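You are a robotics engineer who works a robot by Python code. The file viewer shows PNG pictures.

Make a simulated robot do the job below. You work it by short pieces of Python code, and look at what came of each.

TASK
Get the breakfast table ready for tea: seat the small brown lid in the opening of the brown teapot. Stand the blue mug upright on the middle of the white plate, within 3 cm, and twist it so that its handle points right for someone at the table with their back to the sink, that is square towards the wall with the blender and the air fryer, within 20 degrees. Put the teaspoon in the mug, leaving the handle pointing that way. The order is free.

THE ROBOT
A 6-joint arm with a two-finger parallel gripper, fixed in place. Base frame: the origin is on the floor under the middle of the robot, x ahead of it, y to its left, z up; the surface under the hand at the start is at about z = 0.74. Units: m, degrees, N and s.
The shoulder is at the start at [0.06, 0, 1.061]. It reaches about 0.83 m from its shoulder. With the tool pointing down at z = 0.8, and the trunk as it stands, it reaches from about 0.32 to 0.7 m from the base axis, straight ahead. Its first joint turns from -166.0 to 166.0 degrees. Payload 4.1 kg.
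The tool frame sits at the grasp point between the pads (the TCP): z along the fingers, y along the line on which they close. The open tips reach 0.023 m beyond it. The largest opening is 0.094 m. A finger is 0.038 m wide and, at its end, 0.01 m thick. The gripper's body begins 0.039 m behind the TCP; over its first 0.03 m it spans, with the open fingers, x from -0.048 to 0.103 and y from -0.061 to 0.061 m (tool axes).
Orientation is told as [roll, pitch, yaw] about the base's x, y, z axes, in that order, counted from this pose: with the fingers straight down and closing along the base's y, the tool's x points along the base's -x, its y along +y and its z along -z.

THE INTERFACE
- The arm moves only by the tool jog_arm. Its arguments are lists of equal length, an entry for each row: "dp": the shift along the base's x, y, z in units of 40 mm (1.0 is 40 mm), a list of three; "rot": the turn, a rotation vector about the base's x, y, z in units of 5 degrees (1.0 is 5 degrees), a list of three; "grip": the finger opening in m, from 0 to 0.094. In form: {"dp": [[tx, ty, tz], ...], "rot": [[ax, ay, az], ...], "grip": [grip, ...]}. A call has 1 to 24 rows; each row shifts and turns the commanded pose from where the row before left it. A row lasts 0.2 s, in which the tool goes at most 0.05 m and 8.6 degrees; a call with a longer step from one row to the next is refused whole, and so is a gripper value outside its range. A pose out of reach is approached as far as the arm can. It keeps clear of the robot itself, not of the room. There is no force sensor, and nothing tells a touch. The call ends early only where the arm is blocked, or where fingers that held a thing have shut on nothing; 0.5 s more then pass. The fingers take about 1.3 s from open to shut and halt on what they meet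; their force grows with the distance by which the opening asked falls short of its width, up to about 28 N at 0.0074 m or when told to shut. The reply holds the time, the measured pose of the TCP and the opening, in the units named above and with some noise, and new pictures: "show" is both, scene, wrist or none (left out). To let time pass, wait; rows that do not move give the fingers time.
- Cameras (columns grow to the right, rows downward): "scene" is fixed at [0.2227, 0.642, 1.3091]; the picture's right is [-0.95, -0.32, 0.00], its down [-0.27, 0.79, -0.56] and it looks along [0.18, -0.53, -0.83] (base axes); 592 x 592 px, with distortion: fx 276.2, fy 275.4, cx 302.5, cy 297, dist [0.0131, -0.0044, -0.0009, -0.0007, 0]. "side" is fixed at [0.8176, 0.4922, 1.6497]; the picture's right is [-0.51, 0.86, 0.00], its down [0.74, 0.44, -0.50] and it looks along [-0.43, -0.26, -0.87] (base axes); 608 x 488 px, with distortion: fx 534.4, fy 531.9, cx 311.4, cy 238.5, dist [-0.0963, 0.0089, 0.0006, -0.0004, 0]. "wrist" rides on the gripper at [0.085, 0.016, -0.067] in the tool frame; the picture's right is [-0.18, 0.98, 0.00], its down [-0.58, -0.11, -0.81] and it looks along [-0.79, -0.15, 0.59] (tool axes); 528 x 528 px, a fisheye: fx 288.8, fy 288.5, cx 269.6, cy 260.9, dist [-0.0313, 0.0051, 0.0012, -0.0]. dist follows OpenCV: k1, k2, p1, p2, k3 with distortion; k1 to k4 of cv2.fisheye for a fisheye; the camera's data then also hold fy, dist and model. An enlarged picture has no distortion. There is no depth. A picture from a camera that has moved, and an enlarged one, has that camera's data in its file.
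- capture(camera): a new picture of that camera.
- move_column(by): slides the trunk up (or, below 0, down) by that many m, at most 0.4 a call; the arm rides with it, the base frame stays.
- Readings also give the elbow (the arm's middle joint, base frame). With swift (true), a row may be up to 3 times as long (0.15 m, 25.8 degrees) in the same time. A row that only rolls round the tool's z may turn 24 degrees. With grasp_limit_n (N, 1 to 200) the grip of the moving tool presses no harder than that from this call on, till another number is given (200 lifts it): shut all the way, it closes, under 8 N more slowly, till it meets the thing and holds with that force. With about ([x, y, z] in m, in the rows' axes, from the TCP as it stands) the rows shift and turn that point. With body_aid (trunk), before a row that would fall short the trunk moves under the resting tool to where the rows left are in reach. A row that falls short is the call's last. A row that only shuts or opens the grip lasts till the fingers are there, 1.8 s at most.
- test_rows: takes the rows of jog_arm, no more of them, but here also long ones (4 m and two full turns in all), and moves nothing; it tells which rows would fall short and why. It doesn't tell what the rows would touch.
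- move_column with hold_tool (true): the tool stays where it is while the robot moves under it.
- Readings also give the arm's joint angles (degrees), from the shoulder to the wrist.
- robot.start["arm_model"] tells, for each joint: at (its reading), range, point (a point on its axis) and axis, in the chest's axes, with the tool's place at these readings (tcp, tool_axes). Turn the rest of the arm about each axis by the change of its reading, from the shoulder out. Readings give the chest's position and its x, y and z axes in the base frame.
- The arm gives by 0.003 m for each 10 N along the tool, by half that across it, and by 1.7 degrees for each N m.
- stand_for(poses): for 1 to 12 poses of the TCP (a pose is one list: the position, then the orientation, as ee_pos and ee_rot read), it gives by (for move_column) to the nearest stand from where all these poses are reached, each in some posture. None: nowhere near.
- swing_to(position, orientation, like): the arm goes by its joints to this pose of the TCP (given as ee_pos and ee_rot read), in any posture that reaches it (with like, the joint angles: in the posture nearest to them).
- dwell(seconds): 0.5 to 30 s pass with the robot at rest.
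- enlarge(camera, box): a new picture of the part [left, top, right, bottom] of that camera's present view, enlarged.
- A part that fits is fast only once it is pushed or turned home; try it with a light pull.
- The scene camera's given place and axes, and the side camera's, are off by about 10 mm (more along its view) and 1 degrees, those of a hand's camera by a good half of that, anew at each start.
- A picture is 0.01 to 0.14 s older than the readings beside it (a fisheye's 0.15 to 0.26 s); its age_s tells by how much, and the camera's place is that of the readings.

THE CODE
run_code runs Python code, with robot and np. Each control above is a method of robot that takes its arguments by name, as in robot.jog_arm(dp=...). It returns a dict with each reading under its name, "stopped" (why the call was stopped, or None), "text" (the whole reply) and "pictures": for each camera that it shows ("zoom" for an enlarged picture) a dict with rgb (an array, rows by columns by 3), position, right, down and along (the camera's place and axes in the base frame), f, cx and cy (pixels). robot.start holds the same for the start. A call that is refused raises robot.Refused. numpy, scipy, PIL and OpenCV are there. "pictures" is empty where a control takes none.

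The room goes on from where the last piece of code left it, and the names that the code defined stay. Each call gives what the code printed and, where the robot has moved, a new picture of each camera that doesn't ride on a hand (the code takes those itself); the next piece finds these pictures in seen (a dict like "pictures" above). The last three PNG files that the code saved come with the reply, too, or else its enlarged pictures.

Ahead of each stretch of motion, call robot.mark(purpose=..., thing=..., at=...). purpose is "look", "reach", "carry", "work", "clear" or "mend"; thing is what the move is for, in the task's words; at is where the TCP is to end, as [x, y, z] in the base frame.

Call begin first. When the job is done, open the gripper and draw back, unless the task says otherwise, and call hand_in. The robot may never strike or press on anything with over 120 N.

Request:
begin()

```text
The code runs in /workdir/runs/start0.
time: 0.0
ee_pos: [0.2122, 0.3938, 1.0709]
ee_rot: [0.0, 0.0, 0.0]
finger_gap: 0.0939
joint angles: [-68.9, 12.2, 0.0, 103.0, 0.0, 64.8, 68.9]
elbow: [0.095, 0.0944, 1.3577]
trunk travel left (down, up): [-0.491, 0.099]
chest position: [-0.0003, 0.0003, 1.061]
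chest axes: [[1.0, 0.0, 0.0], [0.0, 1.0, -0.0001], [0.0, 0.0001, 1.0]]
at 0 s; pictures: scene, side
```

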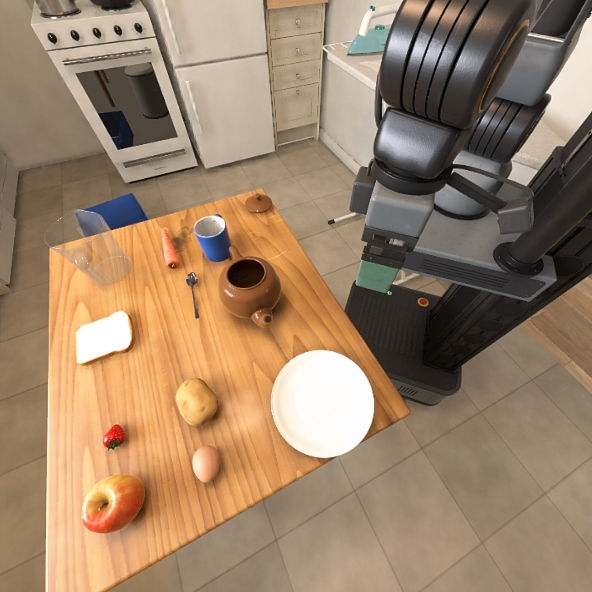

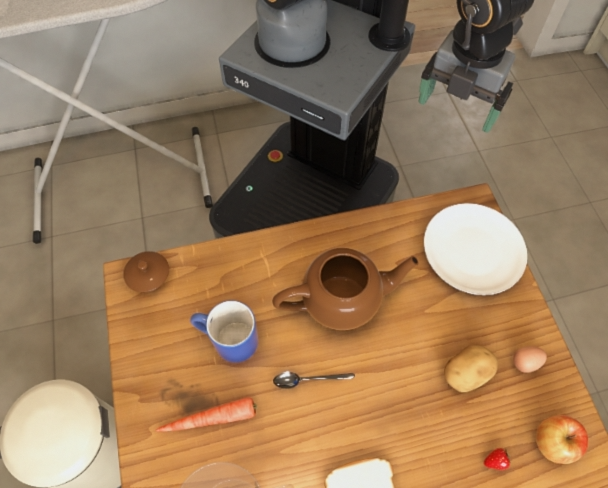

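```python
import numpy as np, cv2
from PIL import Image
print(robot.start.keys())
print(robot.start['arm_model'])
for k,v in robot.start['pictures'].items():
    print(k,{a:b for a,b in v.items() if a!='rgb'})
r=robot.capture(camera='wrist')
print(r['text'])
w0=r['pictures']['wrist']
print({a:b for a,b in w0.items() if a!='rgb'})
Image.fromarray(w0['rgb']).resize((1056,1056),Image.LANCZOS).save('w0.png')
Image.fromarray(robot.start['pictures']['scene']['rgb']).resize((1184,1184),Image.LANCZOS).save('s0.png')
Image.fromarray(robot.start['pictures']['side']['rgb']).resize((1216,976),Image.LANCZOS).save('d0.png')
```

```text
dict_keys(['stopped', 'text', 'time', 'ee_pos', 'ee_rot', 'finger_gap', 'joint angles', 'elbow', 'trunk travel left (down, up)', 'chest position', 'chest axes', 'pictures', 'arm_model'])
{'at': [-68.94, 12.16, 0.0, 103.0, 0.0, 64.84, 68.94], 'range': [[-164.0, 164.0], [-84.0, 118.0], [0.0, 0.0], [2.0, 147.0], [-164.0, 164.0], [-115.0, 115.0], [-172.0, 172.0]], 'point': [[0.06, -0.0001, -0.1608], [0.06, -0.0002, 0.0001], [0.0671, 0.0182, 0.0916], [0.0964, 0.0942, 0.2976], [0.137, 0.1997, 0.2846], [0.2115, 0.3931, 0.1872], [0.2115, 0.3931, 0.1172]], 'axis': [[0.0, 0.0001, -1.0], [-0.9332, 0.3593, 0.0001], [0.0, 0.0, 0.0], [-0.9332, 0.3593, 0.0001], [0.3252, 0.8447, -0.4251], [-0.9332, 0.3593, 0.0], [0.0, 0.0001, -1.0]], 'slides': [False, False, False, False, False, False, False], 'tcp': [0.2115, 0.3932, 0.0102], 'tool_axes': [[-1.0, 0.0, 0.0], [0.0, 1.0, 0.0001], [0.0, 0.0001, -1.0]]}
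scene {'position': array([0.2227, 0.642 , 1.3091]), 'right': array([-0.9474, -0.3202,  0.    ]), 'down': array([-0.2657,  0.786 , -0.5583]), 'along': array([ 0.1788, -0.5289, -0.8296]), 'f': 276.2, 'cx': 302.5, 'cy': 297.0, 'fy': 275.4, 'dist': array([ 0.0131, -0.0044, -0.0009, -0.0007,  0.    ]), 'model': 'radial', 'age_s': 0.017}
wrist {'position': array([0.1264, 0.4101, 1.1378]), 'right': array([ 1.848e-01,  9.828e-01, -3.000e-04]), 'down': array([ 0.5821, -0.1092,  0.8058]), 'along': array([ 0.7918, -0.149 , -0.5923]), 'f': 288.8, 'cx': 269.6, 'cy': 260.9, 'fy': 288.5, 'dist': array([-0.0313,  0.0051,  0.0012, -0.    ]), 'model': 'fisheye', 'age_s': 0.2}
side {'position': array([0.8176, 0.4922, 1.6497]), 'right': array([-0.51  ,  0.8602,  0.    ]), 'down': array([ 0.7443,  0.4412, -0.5014]), 'along': array([-0.4313, -0.2557, -0.8652]), 'f': 534.4, 'cx': 311.4, 'cy': 238.5, 'fy': 531.9, 'dist': array([-0.0963,  0.0089,  0.0006, -0.0004,  0.    ]), 'model': 'radial', 'age_s': 0.042}
taken
{'position': array([0.1264, 0.4101, 1.1378]), 'right': array([ 1.848e-01,  9.828e-01, -3.000e-04]), 'down': array([ 0.5821, -0.1092,  0.8058]), 'along': array([ 0.7918, -0.149 , -0.5923]), 'f': 288.8, 'cx': 269.6, 'cy': 260.9, 'fy': 288.5, 'dist': array([-0.0313,  0.0051,  0.0012, -0.    ]), 'model': 'fisheye', 'age_s': 0.2}
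at 0 s; pictures: w0.png, s0.png, d0.png
```

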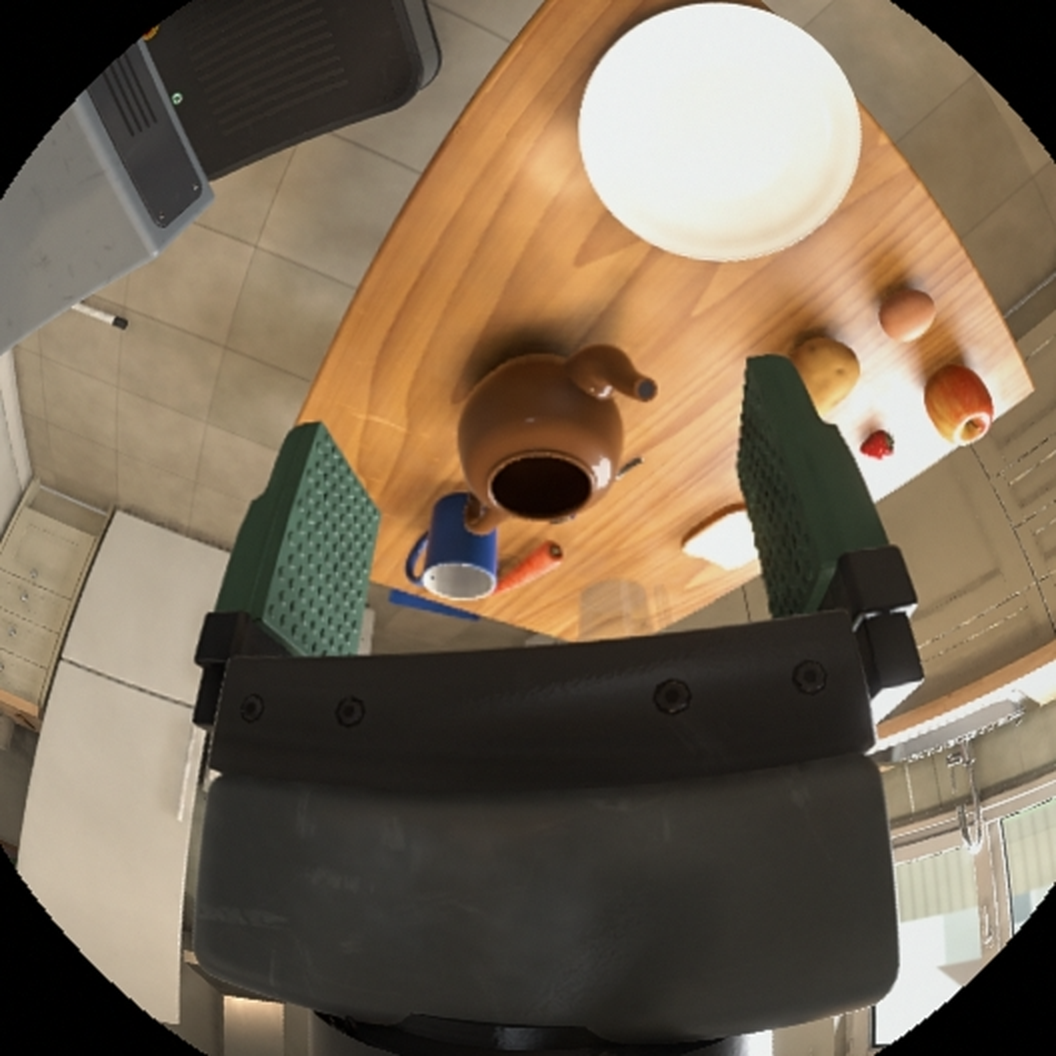

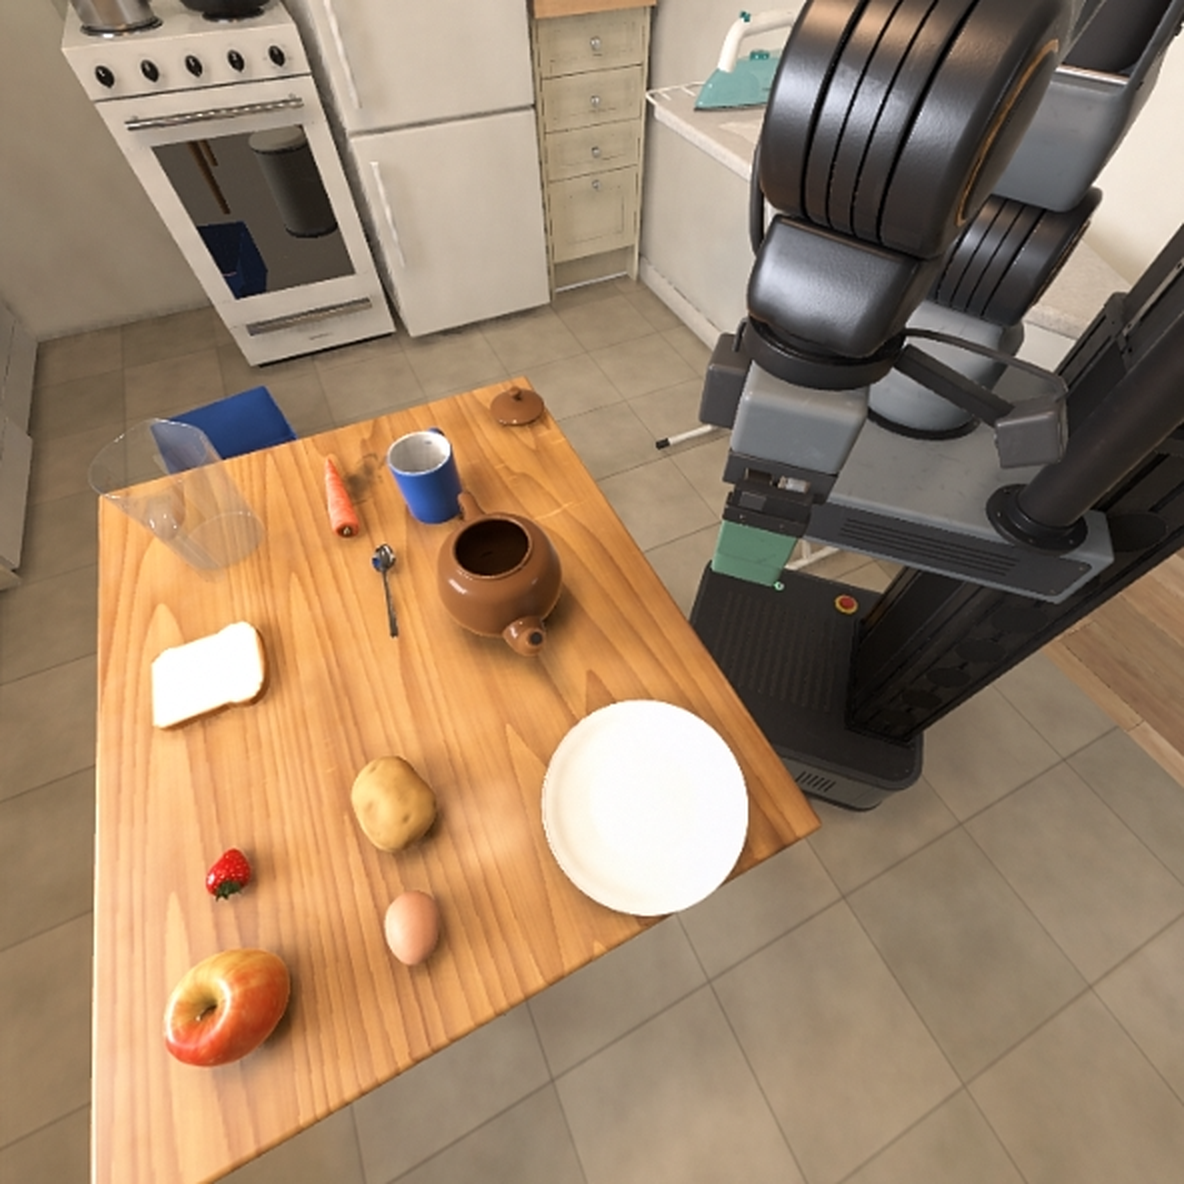

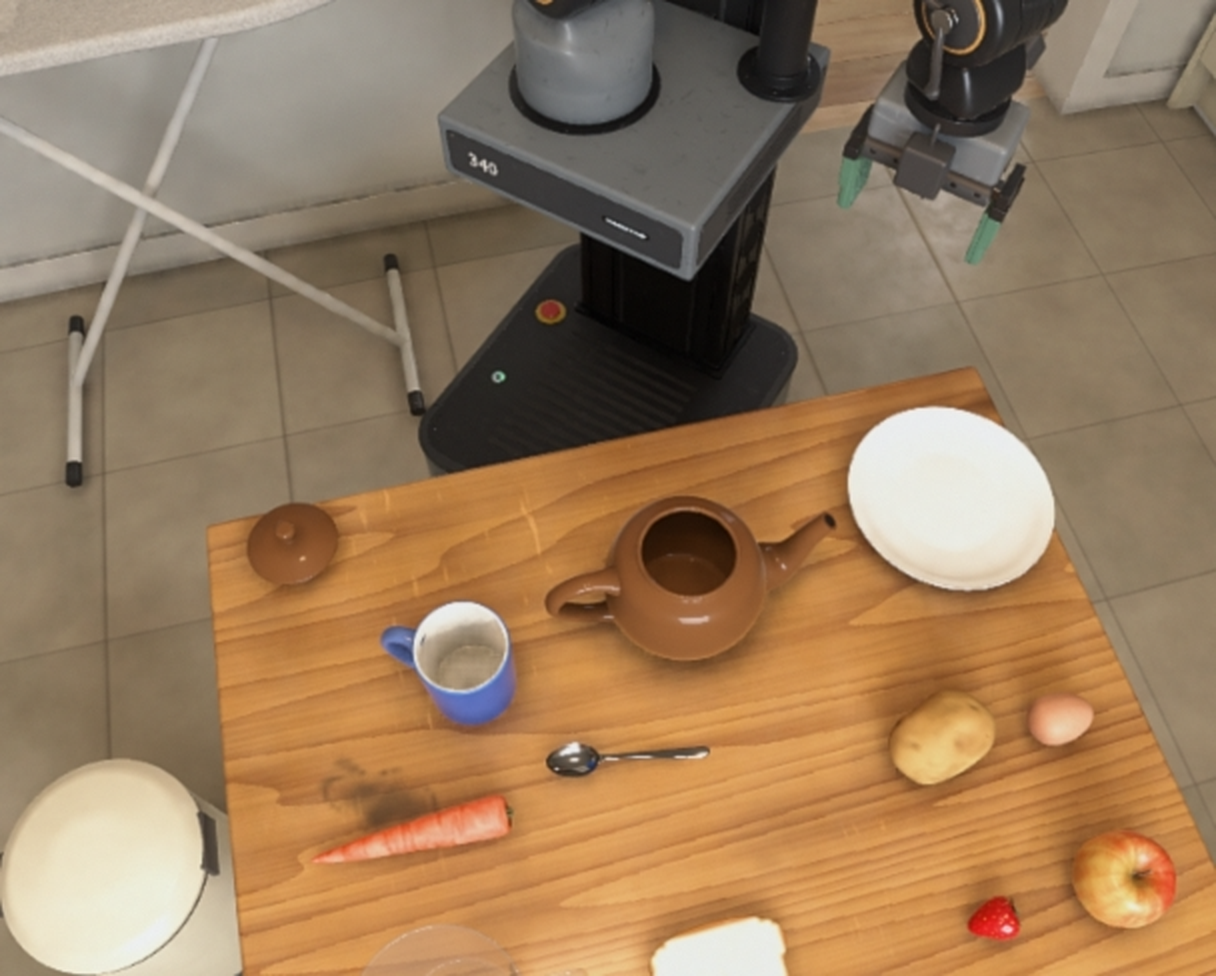

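```python
from scipy.spatial.transform import Rotation as Ro
from scipy.optimize import least_squares
def Kof(c): return np.array([[c['f'],0,c['cx']],[0,c.get('fy',c['f']),c['cy']],[0,0,1.]])
def Rof(c): return np.array([c['right'],c['down'],c['along']],float)
def ray(c,uv):
    uv=np.array(uv,float).reshape(-1,1,2)
    K=Kof(c); m=c.get('model')
    if m=='fisheye':
        xd=(uv[:,0,0]-K[0,2])/K[0,0]; yd=(uv[:,0,1]-K[1,2])/K[1,1]
        td=np.hypot(xd,yd); t=td.copy(); k=c['dist']
        for i in range(30): t=td/(1+k[0]*t**2+k[1]*t**4+k[2]*t**6+k[3]*t**8)
        d=np.c_[xd/td*np.sin(t),yd/td*np.sin(t),np.cos(t)]
    else:
        n=cv2.undistortPoints(uv,K,np.array(c['dist'],float) if m else None).reshape(-1,2)
        d=np.c_[n,np.ones(len(n))]
    d=d@Rof(c); return d/np.linalg.norm(d,axis=1)[:,None]
def proj(c,P):
    P=np.array(P,float).reshape(-1,3); q=(P-c['position'])@Rof(c).T
    K=Kof(c); m=c.get('model')
    if m=='fisheye':
        r=np.hypot(q[:,0],q[:,1])+1e-12; t=np.arctan2(r,q[:,2]); k=c['dist']
        td=t*(1+k[0]*t**2+k[1]*t**4+k[2]*t**6+k[3]*t**8)
        return np.c_[K[0,0]*td*q[:,0]/r+K[0,2],K[1,1]*td*q[:,1]/r+K[1,2]]
    x=q[:,0]/q[:,2]; y=q[:,1]/q[:,2]
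    if m:
        k1,k2,p1,p2,k3=c['dist']; r2=x*x+y*y; s=1+k1*r2+k2*r2**2+k3*r2**3
        x,y=x*s+2*p1*x*y+p2*(r2+2*x*x), y*s+p1*(r2+2*y*y)+2*p2*x*y
    return np.c_[K[0,0]*x+K[0,2],K[1,1]*y+K[1,2]]
def onz(c,uv,z):
    d=ray(c,uv); return c['position']+d*((z-c['position'][2])/d[:,2])[:,None]
def tri(obs):
    A=np.zeros((3,3));b=np.zeros(3);L=[]
    for c,uv in obs:
        d=ray(c,uv)[0]; M=np.eye(3)-np.outer(d,d); A+=M;b+=M@c['position'];L.append((M,c['position']))
    p=np.linalg.solve(A,b); return p,[round(float(np.linalg.norm(M@(p-o))),4) for M,o in L]
np.set_printoptions(precision=4,suppress=True,linewidth=160)
S0=robot.start['pictures']['scene'];D0=robot.start['pictures']['side'];W0=w0
def ortho(c,z,xr,yr,res):
    xs=np.arange(xr[1],xr[0],-res); ys=np.arange(yr[1],yr[0],-res)
    X,Y=np.meshgrid(xs,ys,indexing='ij'); P=np.c_[X.ravel(),Y.ravel(),np.full(X.size,z)]
    uv=proj(c,P)
    if c.get('model')!='fisheye':
        q=(P-c['position'])@Rof(c).T
        uv[(q[:,2]<0.01)|(np.hypot(q[:,0],q[:,1])>1.7*q[:,2])]=-10
    uv=uv.reshape(X.shape+(2,)).astype(np.float32)
    return cv2.remap(c['rgb'],uv[...,0],uv[...,1],cv2.INTER_CUBIC)
Image.fromarray(ortho(S0,0,(-1.5,2.5),(-2,2),0.004)).save('floor.png')
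h=lambda *a:(np.array(a,float).reshape(-1,2)+0.5)/2-0.5
print('table corners scene',onz(S0,h(526,377,821,826,100,497),0.74))
print('table corners side',onz(D0,h(208,526,975,366),0.74))
print('wrist',onz(W0,h(1033,390,572,640),0.74))
print('sink dir',ray(W0,h(965,750)))
print('fridge base',onz(S0,h(251,365,396,332,412,336,550,302,637,277),0))
# rectified wrist view
def rect(c,az,el,f=300,n=900):
    a=np.array([np.cos(np.radians(el))*np.cos(np.radians(az)),np.cos(np.radians(el))*np.sin(np.radians(az)),np.sin(np.radians(el))])
    r=np.cross(a,[0,0,1.]);r/=np.linalg.norm(r);d=np.cross(a,r)
    U,V=np.meshgrid(np.arange(n)-n/2,np.arange(n)-n/2)
    P=c['position']+a+U.reshape(-1,1)/f*r+V.reshape(-1,1)/f*d
    uv=proj(c,P).reshape(n,n,2).astype(np.float32)
    return cv2.remap(c['rgb'],uv[...,0],uv[...,1],cv2.INTER_CUBIC)
Image.fromarray(rect(W0,20,-10,400)).save('wr.png')
```

```text
table corners scene [[ 0.6138 -0.0973  0.74  ]
 [ 0.0614  0.4688  0.74  ]
 [ 1.0648  0.3497  0.74  ]]
table corners side [[ 0.617  -0.0961  0.74  ]
 [ 0.0555  0.4743  0.74  ]]
wrist [[0.5097 0.9165 0.74  ]
 [0.9899 0.3018 0.74  ]]
sink dir [[ 0.8509  0.515  -0.1037]]
fridge base [[ 2.1709 -0.7778  0.    ]
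 [ 1.7554 -1.1657  0.    ]
 [ 1.678  -1.1616  0.    ]
 [ 1.2359 -1.5919  0.    ]
 [ 0.9349 -1.9218  0.    ]]
at 0 s; pictures: floor.png, wr.png
```

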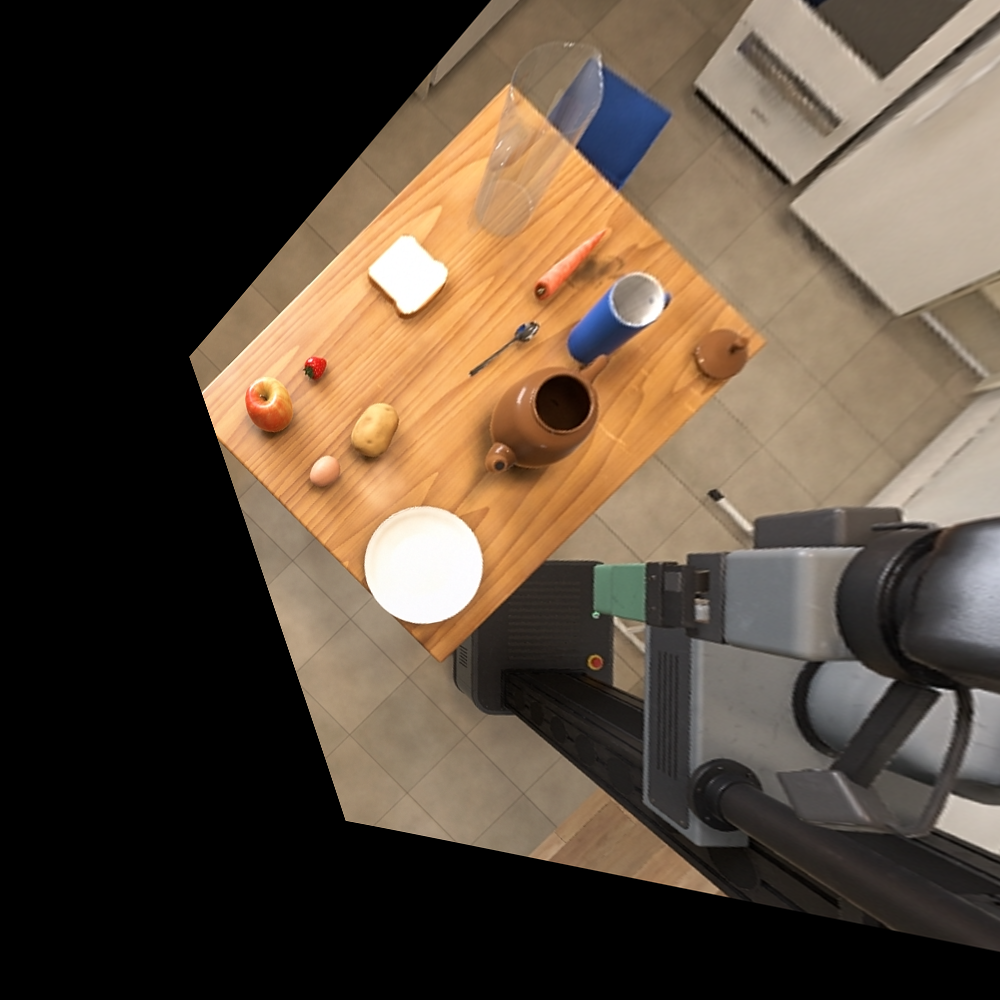

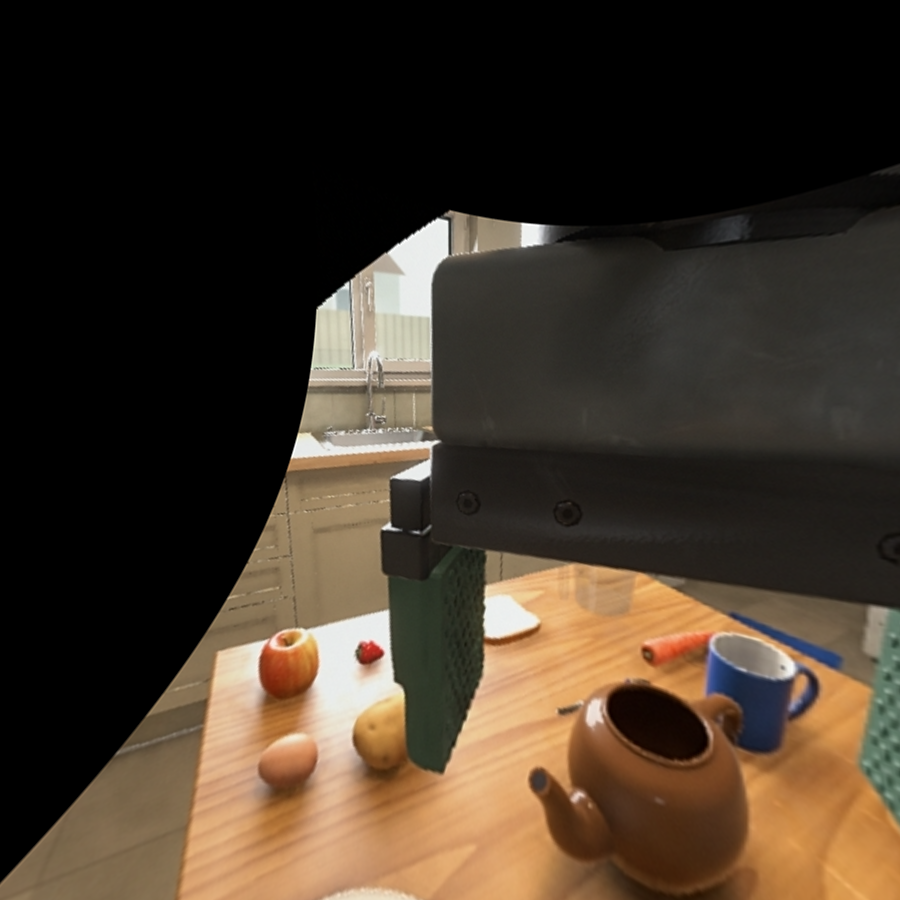

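```python
Z={}
def zoom(name,cam,box,save=True):
    r=robot.enlarge(camera=cam,box=box); z=r['pictures']['zoom']; Z[name]=z
    if save: Image.fromarray(z['rgb']).save(name+'.png')
    return z
z=zoom('lid_d','side',[112,238,182,308]); print({a:b for a,b in z.items() if a!='rgb'},z['rgb'].shape)
z=zoom('lid_s','scene',[233,178,283,228]); print({a:b for a,b in z.items() if a!='rgb'},z['rgb'].shape)
z=zoom('pot_d','side',[265,210,425,370]); 
```

```text
{'position': array([0.8176, 0.4922, 1.6497]), 'right': array([-0.51  ,  0.8602,  0.    ]), 'down': array([ 0.7443,  0.4412, -0.5014]), 'along': array([-0.4313, -0.2557, -0.8652]), 'f': 3644.1, 'cx': 1437.4, 'cy': 3.5, 'age_s': 0.042} (486, 608, 3)
{'position': array([0.2227, 0.642 , 1.3091]), 'right': array([-0.9474, -0.3202,  0.    ]), 'down': array([-0.2657,  0.786 , -0.5583]), 'along': array([ 0.1788, -0.5289, -0.8296]), 'f': 3277.6, 'cx': 822.1, 'cy': 1411.1, 'age_s': 0.017} (592, 592, 3)
at 0 s; pictures: lid_d.png, lid_s.png, pot_d.png
```

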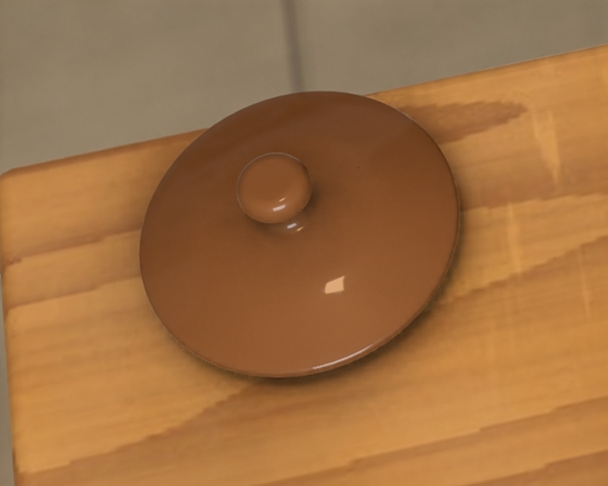

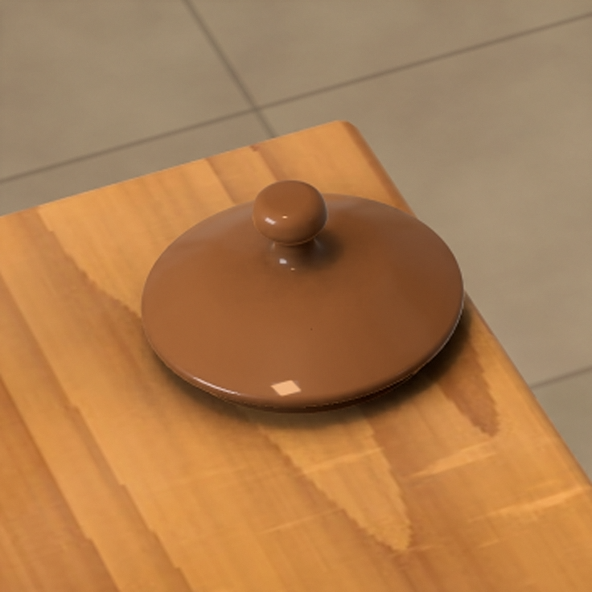

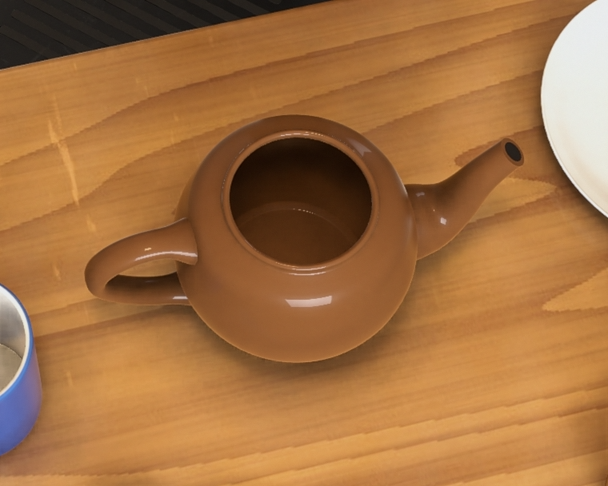

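```python
zoom('pot_s','scene',[205,240,295,330]); zoom('mug_d','side',[183,288,267,372]); zoom('mug_s','scene',[183,207,243,267])
```

```text
at 0 s; pictures: pot_s.png, mug_d.png, mug_s.png
```

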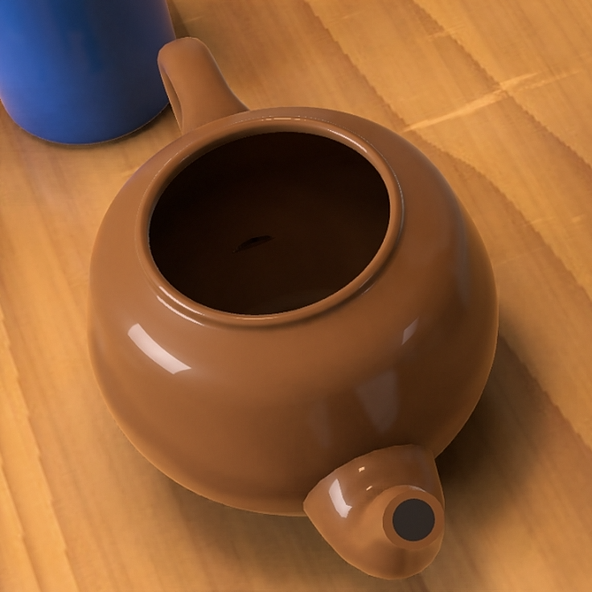

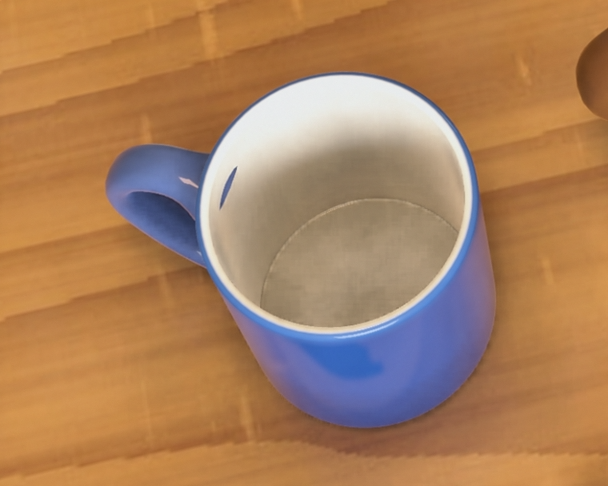

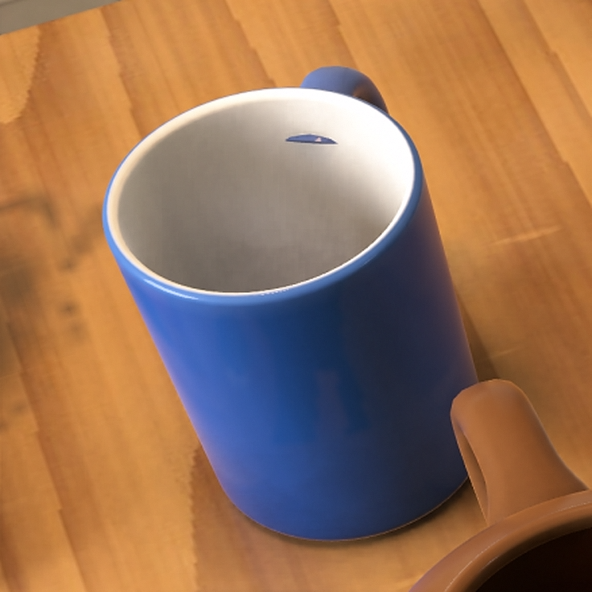

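```python
zoom('sp_d','side',[265,340,365,420]); zoom('sp_s','scene',[163,265,223,325]); zoom('pl_d','side',[410,192,540,304])
```

```text
at 0 s; pictures: sp_d.png, sp_s.png, pl_d.png
```

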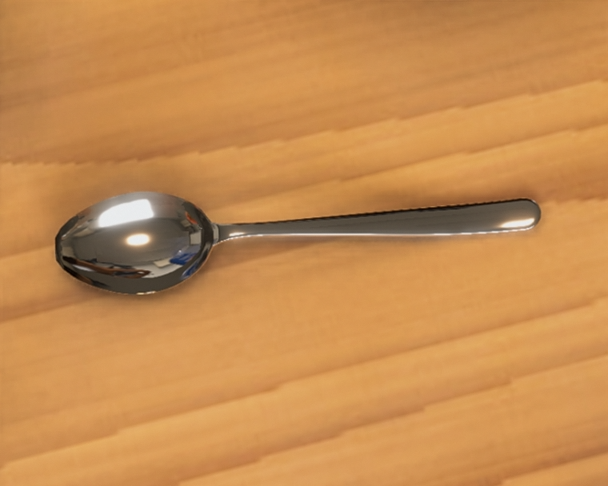

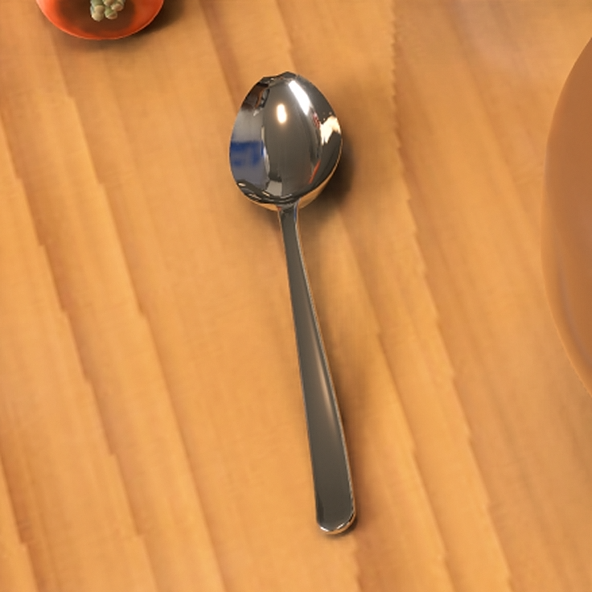

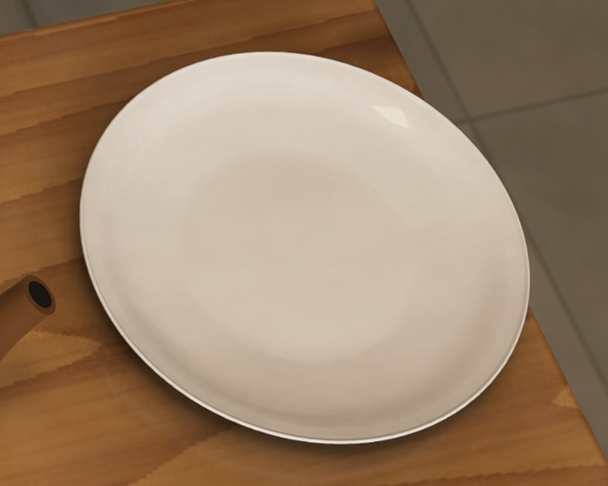

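```python
zoom('pl_s','scene',[260,340,386,466]); zoom('g_d','side',[405,40,525,140]); zoom('g_s','scene',[335,205,425,305])
```

```text
at 0 s; pictures: pl_s.png, g_d.png, g_s.png
```

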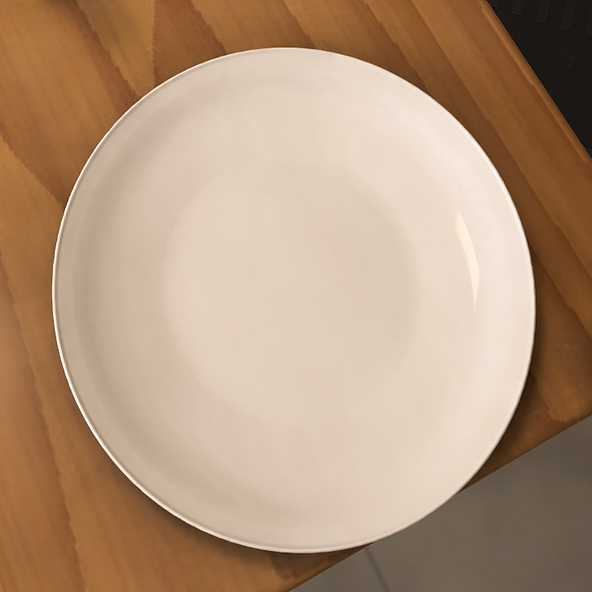

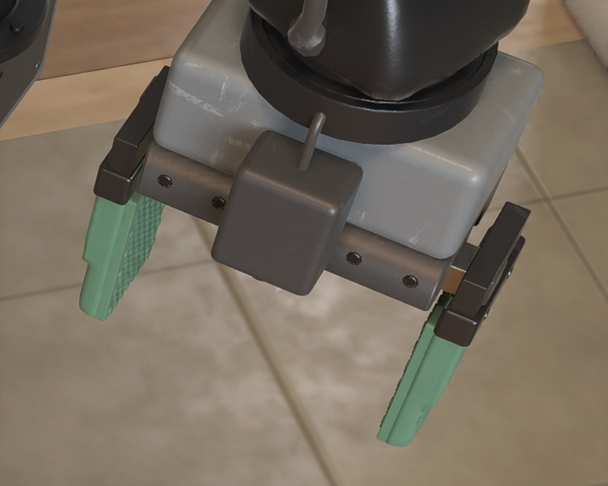

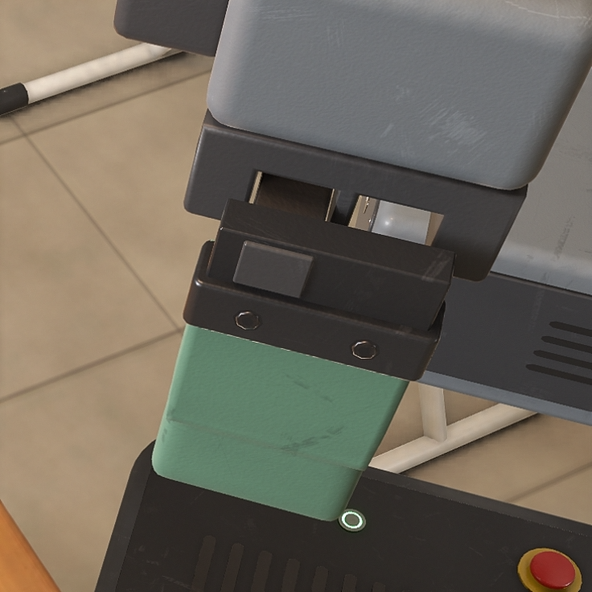

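```python
z=zoom('pot_w','wrist',[218,158,338,278]); print({a:b for a,b in z.items() if a!='rgb'},z['rgb'].shape); zoom('mug_w','wrist',[192,238,262,308]); z=zoom('pl_w','wrist',[280,0,440,140]);print({a:b for a,b in z.items() if a!='rgb'},z['rgb'].shape)
```

```text
{'position': array([0.1264, 0.4101, 1.1378]), 'right': array([ 0.1848,  0.9828, -0.0003]), 'down': array([ 0.5821, -0.1092,  0.8058]), 'along': array([ 0.7918, -0.149 , -0.5923]), 'f': 1188.8, 'cx': 225.6, 'cy': 455.2, 'age_s': 0.2} (528, 528, 3)
{'position': array([0.1264, 0.4101, 1.1378]), 'right': array([ 0.1848,  0.9828, -0.0003]), 'down': array([ 0.5821, -0.1092,  0.8058]), 'along': array([ 0.7918, -0.149 , -0.5923]), 'f': 423.8, 'cx': 21.4, 'cy': 717.8, 'age_s': 0.2} (528, 528, 3)
at 0 s; pictures: pot_w.png, mug_w.png, pl_w.png
```

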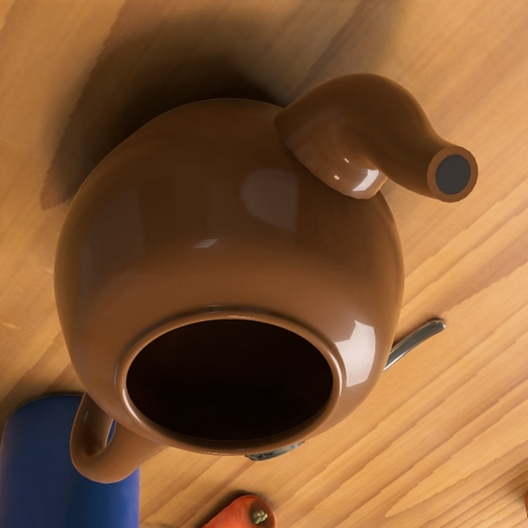

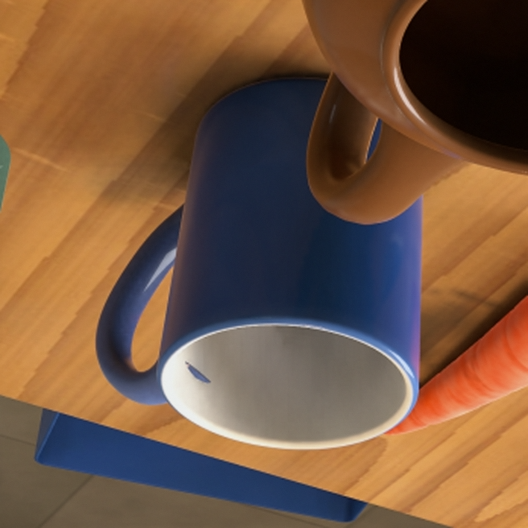

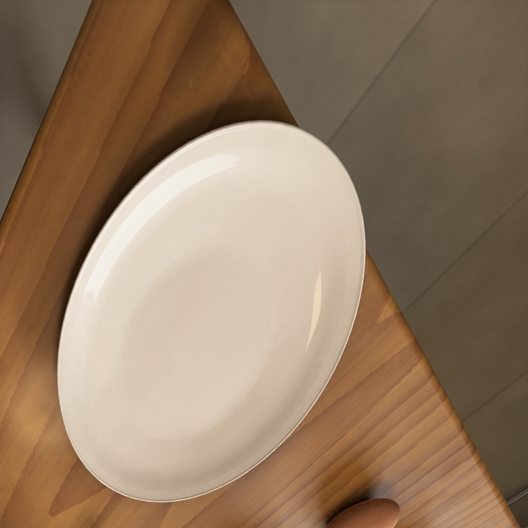

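```python
from scipy.ndimage import map_coordinates, gaussian_filter
def refine(name,pts,w=4,n=48,keep=None):
    img=gaussian_filter(Z[name]['rgb'].astype(float),(0.8,0.8,0))
    e=cv2.fitEllipse(np.array(pts,np.float32))
    for it in range(2):
        (cx,cy),(a,b),an=e; a/=2;b/=2; an=np.radians(an); R=np.array([[np.cos(an),-np.sin(an)],[np.sin(an),np.cos(an)]])
        out=[];off=[]
        for t in np.linspace(0,2*np.pi,n,endpoint=False):
            p=np.array([cx,cy])+R@[a*np.cos(t),b*np.sin(t)]; nn=R@[np.cos(t)/a,np.sin(t)/b]; nn/=np.linalg.norm(nn)
            if keep and not keep(p): continue
            s=np.arange(-w,w+.01,.25); q=p+s[:,None]*nn
            v=np.array([map_coordinates(img[...,k],[q[:,1],q[:,0]],order=1) for k in range(3)])
            g=np.linalg.norm(np.gradient(v,axis=1),axis=0); g=gaussian_filter(g,2); i=g.argmax(); out.append(q[i]);off.append(s[i])
        out=np.array(out);off=np.array(off)
        if it==1: out=out[np.abs(off)<1.3]
        e=cv2.fitEllipse(out.astype(np.float32)); w=min(w,2.5)
    return out
C={}
C['pot']={'pot_d':refine('pot_d',[(230,197),(297,138),(372,205),(305,266),(250,153),(352,249),(250,243)]),
 'pot_s':refine('pot_s',[(149,235),(280,131),(390,208),(255,315),(190,162),(350,282),(190,299),(355,152)]),
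 'pot_w':refine('pot_w',[(126,382),(228,319),(333,380),(230,441),(160,335),(300,425),(160,426)])}
C['mug']={'mug_d':refine('mug_d',[(200,212),(340,74),(472,197),(335,334),(240,118),(435,283),(245,300),(430,106)],w=3),
 'mug_s':refine('mug_s',[(107,213),(285,88),(414,168),(230,297),(160,129),(355,257),(145,272),(370,108)],w=3),
 'mug_w':refine('mug_w',[(161,380),(280,324),(413,392),(295,449),(200,339),(380,435),(200,426),(370,346)],w=3)}
C['plate']={'pl_d':refine('pl_d',[(80,215),(265,52),(530,280),(345,443),(140,93),(450,122),(480,394),(160,376)]),
 'pl_s':refine('pl_s',[(53,292),(288,47),(536,305),(298,553),(130,108),(460,121),(465,485),(130,478)]),
 'pl_w':refine('pl_w',[(57,380),(265,121),(366,235),(155,501),(130,191),(300,407),(85,476),(335,153)])}
C['lid']={'lid_d':refine('lid_d',[(140,252),(320,91),(461,215),(280,377),(200,134),(410,120),(410,321),(180,344)]),
 'lid_s':refine('lid_s',[(141,308),(345,194),(464,290),(295,411),(200,221),(420,222),(420,367),(185,380)],keep=lambda p:not(245<p[0]<330 and p[1]<250))}
def fitcircle(obs,x0,cams=None):
    cams=cams or Z
    def f(x):
        return np.concatenate([np.linalg.norm(onz(cams[n],p,x[2])[:,:2]-x[:2],axis=1)-x[3] for n,p in obs.items()])
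    s=least_squares(f,x0); return s.x,np.sqrt(np.mean(s.fun**2))
X0={'pot':[.43,.28,.85,.035],'mug':[.6,.16,.84,.04],'plate':[.22,.48,.76,.09],'lid':[.58,-.03,.75,.04]}
for k in C:
    print(k,[len(v) for v in C[k].values()],fitcircle(C[k],X0[k]))
    ns=list(C[k])
    if len(ns)==3:
        for i in range(3): print('   without',ns[i],fitcircle({n:C[k][n] for n in ns if n!=ns[i]},X0[k]))
print('knob',tri([(Z['lid_d'],(274,188)),(Z['lid_s'],(289.5,212))]))
print('spout',tri([(Z['pot_d'],(513,152)),(Z['pot_s'],(413,520)),(Z['pot_w'],(453,174))]))
print('spoon end',tri([(Z['sp_d'],(541,213)),(Z['sp_s'],(338,533)),(Z['pot_w'],(445,322))]))
print('spoon tip',tri([(Z['sp_d'],(55,248)),(Z['sp_s'],(277,74))]))
tcp=np.array(robot.start['ee_pos'])
for sy in(-1,1):
  for sx in (-1,1):
    for t in (0,0.01):
      p=tcp+[sx*.019,sy*(.047+t),-.023]; print(sy,sx,t,proj(Z['g_d'],p),proj(Z['g_s'],p),proj(W0,p)*2+.5)
```

```text
pot [43, 48, 38] (array([0.4544, 0.3411, 0.8586, 0.0376]), np.float64(0.0044970055715942295))
   without pot_d (array([0.4414, 0.3483, 0.8726, 0.0353]), np.float64(0.0029045024492154762))
   without pot_s (array([0.4575, 0.3443, 0.8572, 0.0376]), np.float64(0.0031863814174646794))
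   without pot_w (array([0.4538, 0.3369, 0.8547, 0.0386]), np.float64(0.002943708965763072))
mug [48, 43, 43] (array([0.614 , 0.2229, 0.8395, 0.038 ]), np.float64(0.005670843810878665))
   without mug_d (array([0.5962, 0.2341, 0.8528, 0.0364]), np.float64(0.005334389832349458))
   without mug_s (array([0.6169, 0.226 , 0.8381, 0.038 ]), np.float64(0.004433254013011809))
   without mug_w (array([0.6139, 0.2166, 0.8368, 0.0385]), np.float64(0.002899003710771638))
plate [48, 48, 33] (array([0.2341, 0.5087, 0.7709, 0.0968]), np.float64(0.003504827662812774))
   without pl_d (array([0.231 , 0.5087, 0.7871, 0.0928]), np.float64(0.0015482987189235078))
   without pl_s (array([0.2376, 0.5113, 0.7728, 0.0976]), np.float64(0.001725429994435993))
   without pl_w (array([0.2312, 0.507 , 0.7652, 0.0986]), np.float64(0.0028834723081181046))
lid [39, 34] (array([ 0.5901, -0.0085,  0.7496,  0.0435]), np.float64(0.0012520941194691488))
knob (array([ 0.5899, -0.0083,  0.7753]), [0.0017, 0.0017])
spout (array([0.3681, 0.4288, 0.8612]), [0.004, 0.0063, 0.0043])
spoon end (array([0.5591, 0.4281, 0.7481]), [0.0042, 0.0084, 0.0075])
spoon tip (array([0.6416, 0.3097, 0.7502]), [0.0043, 0.0043])
-1 -1 0 [[155.6457 270.5121]] [[382.3679 196.0599]] [[309.4767 399.3481]]
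-1 -1 0.01 [[128.5094 259.5693]] [[388.675  166.5654]] [[272.947  408.1812]]
-1 1 0 [[108.7108 342.3026]] [[215.4023 158.3253]] [[375.0346 504.916 ]]
-1 1 0.01 [[ 81.1751 330.9137]] [[223.9227 129.8842]] [[342.0043 509.4217]]
1 -1 0 [[419.1739 376.78  ]] [[312.8209 521.2913]] [[758.9117 332.3158]]
1 -1 0.01 [[448.1401 388.4607]] [[304.1202 561.9797]] [[805.4175 329.6918]]
1 1 0 [[376.2949 452.9777]] [[121.7401 470.9705]] [[746.0161 460.8021]]
1 1 0.01 [[405.7266 465.1509]] [[110.0597 509.9597]] [[784.4755 456.9157]]
at 0 s; pictures: none, as the robot has not moved
```

```python
from PIL import ImageDraw
def zoomat(name,cam,c,P,half):
    u,v=proj(c,P)[0]; H,W=c['rgb'].shape[:2]
    box=[int(max(0,u-half)),int(max(0,v-half)),int(min(W,u+half)),int(min(H,v+half))]
    return zoom(name,cam,box,save=False)
def sheet(names,fn,cols=3):
    rows=(len(names)+cols-1)//cols
    im=Image.new('RGB',(600*cols,600*rows))
    for i,n in enumerate(names):
        t=Image.fromarray(Z[n]['rgb']).crop((0,0,600,600)); ImageDraw.Draw(t).text((5,5),n,fill=(255,255,0)); im.paste(t,(600*(i%cols),600*(i//cols)))
    im.save(fn)
led=tri([(S0,h(779,586)),(D0,h(499,377)),(W0,h(177,99))]);print(led)
for n,cam,c in(('s','scene',S0),('d','side',D0),('w','wrist',W0)):
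    zoomat('led_'+n,cam,c,led[0],25)
    zoomat('car_'+n,cam,c,[.715,.26,.755],45 if n=='d' else 25)
    zoomat('app_'+n,cam,c,[.535,.80,.79],45 if n=='d' else 35)
for n,cam,c in(('s','scene',S0),('d','side',D0)):
    zoomat('c1_'+n,cam,c,[.615,-.097,.74],25); zoomat('c2_'+n,cam,c,[.058,.47,.74],25)
sheet(['led_s','led_d','led_w','car_s','car_d','car_w'],'a.png')
sheet(['app_s','app_d','app_w'],'b.png')
sheet(['c1_s','c1_d','c2_s','c2_d'],'c.png',2)
```

```text
(array([ 0.0832, -0.1613,  0.2819]), [0.0039, 0.011, 0.0119])
at 0 s; pictures: a.png, b.png, c.png
```

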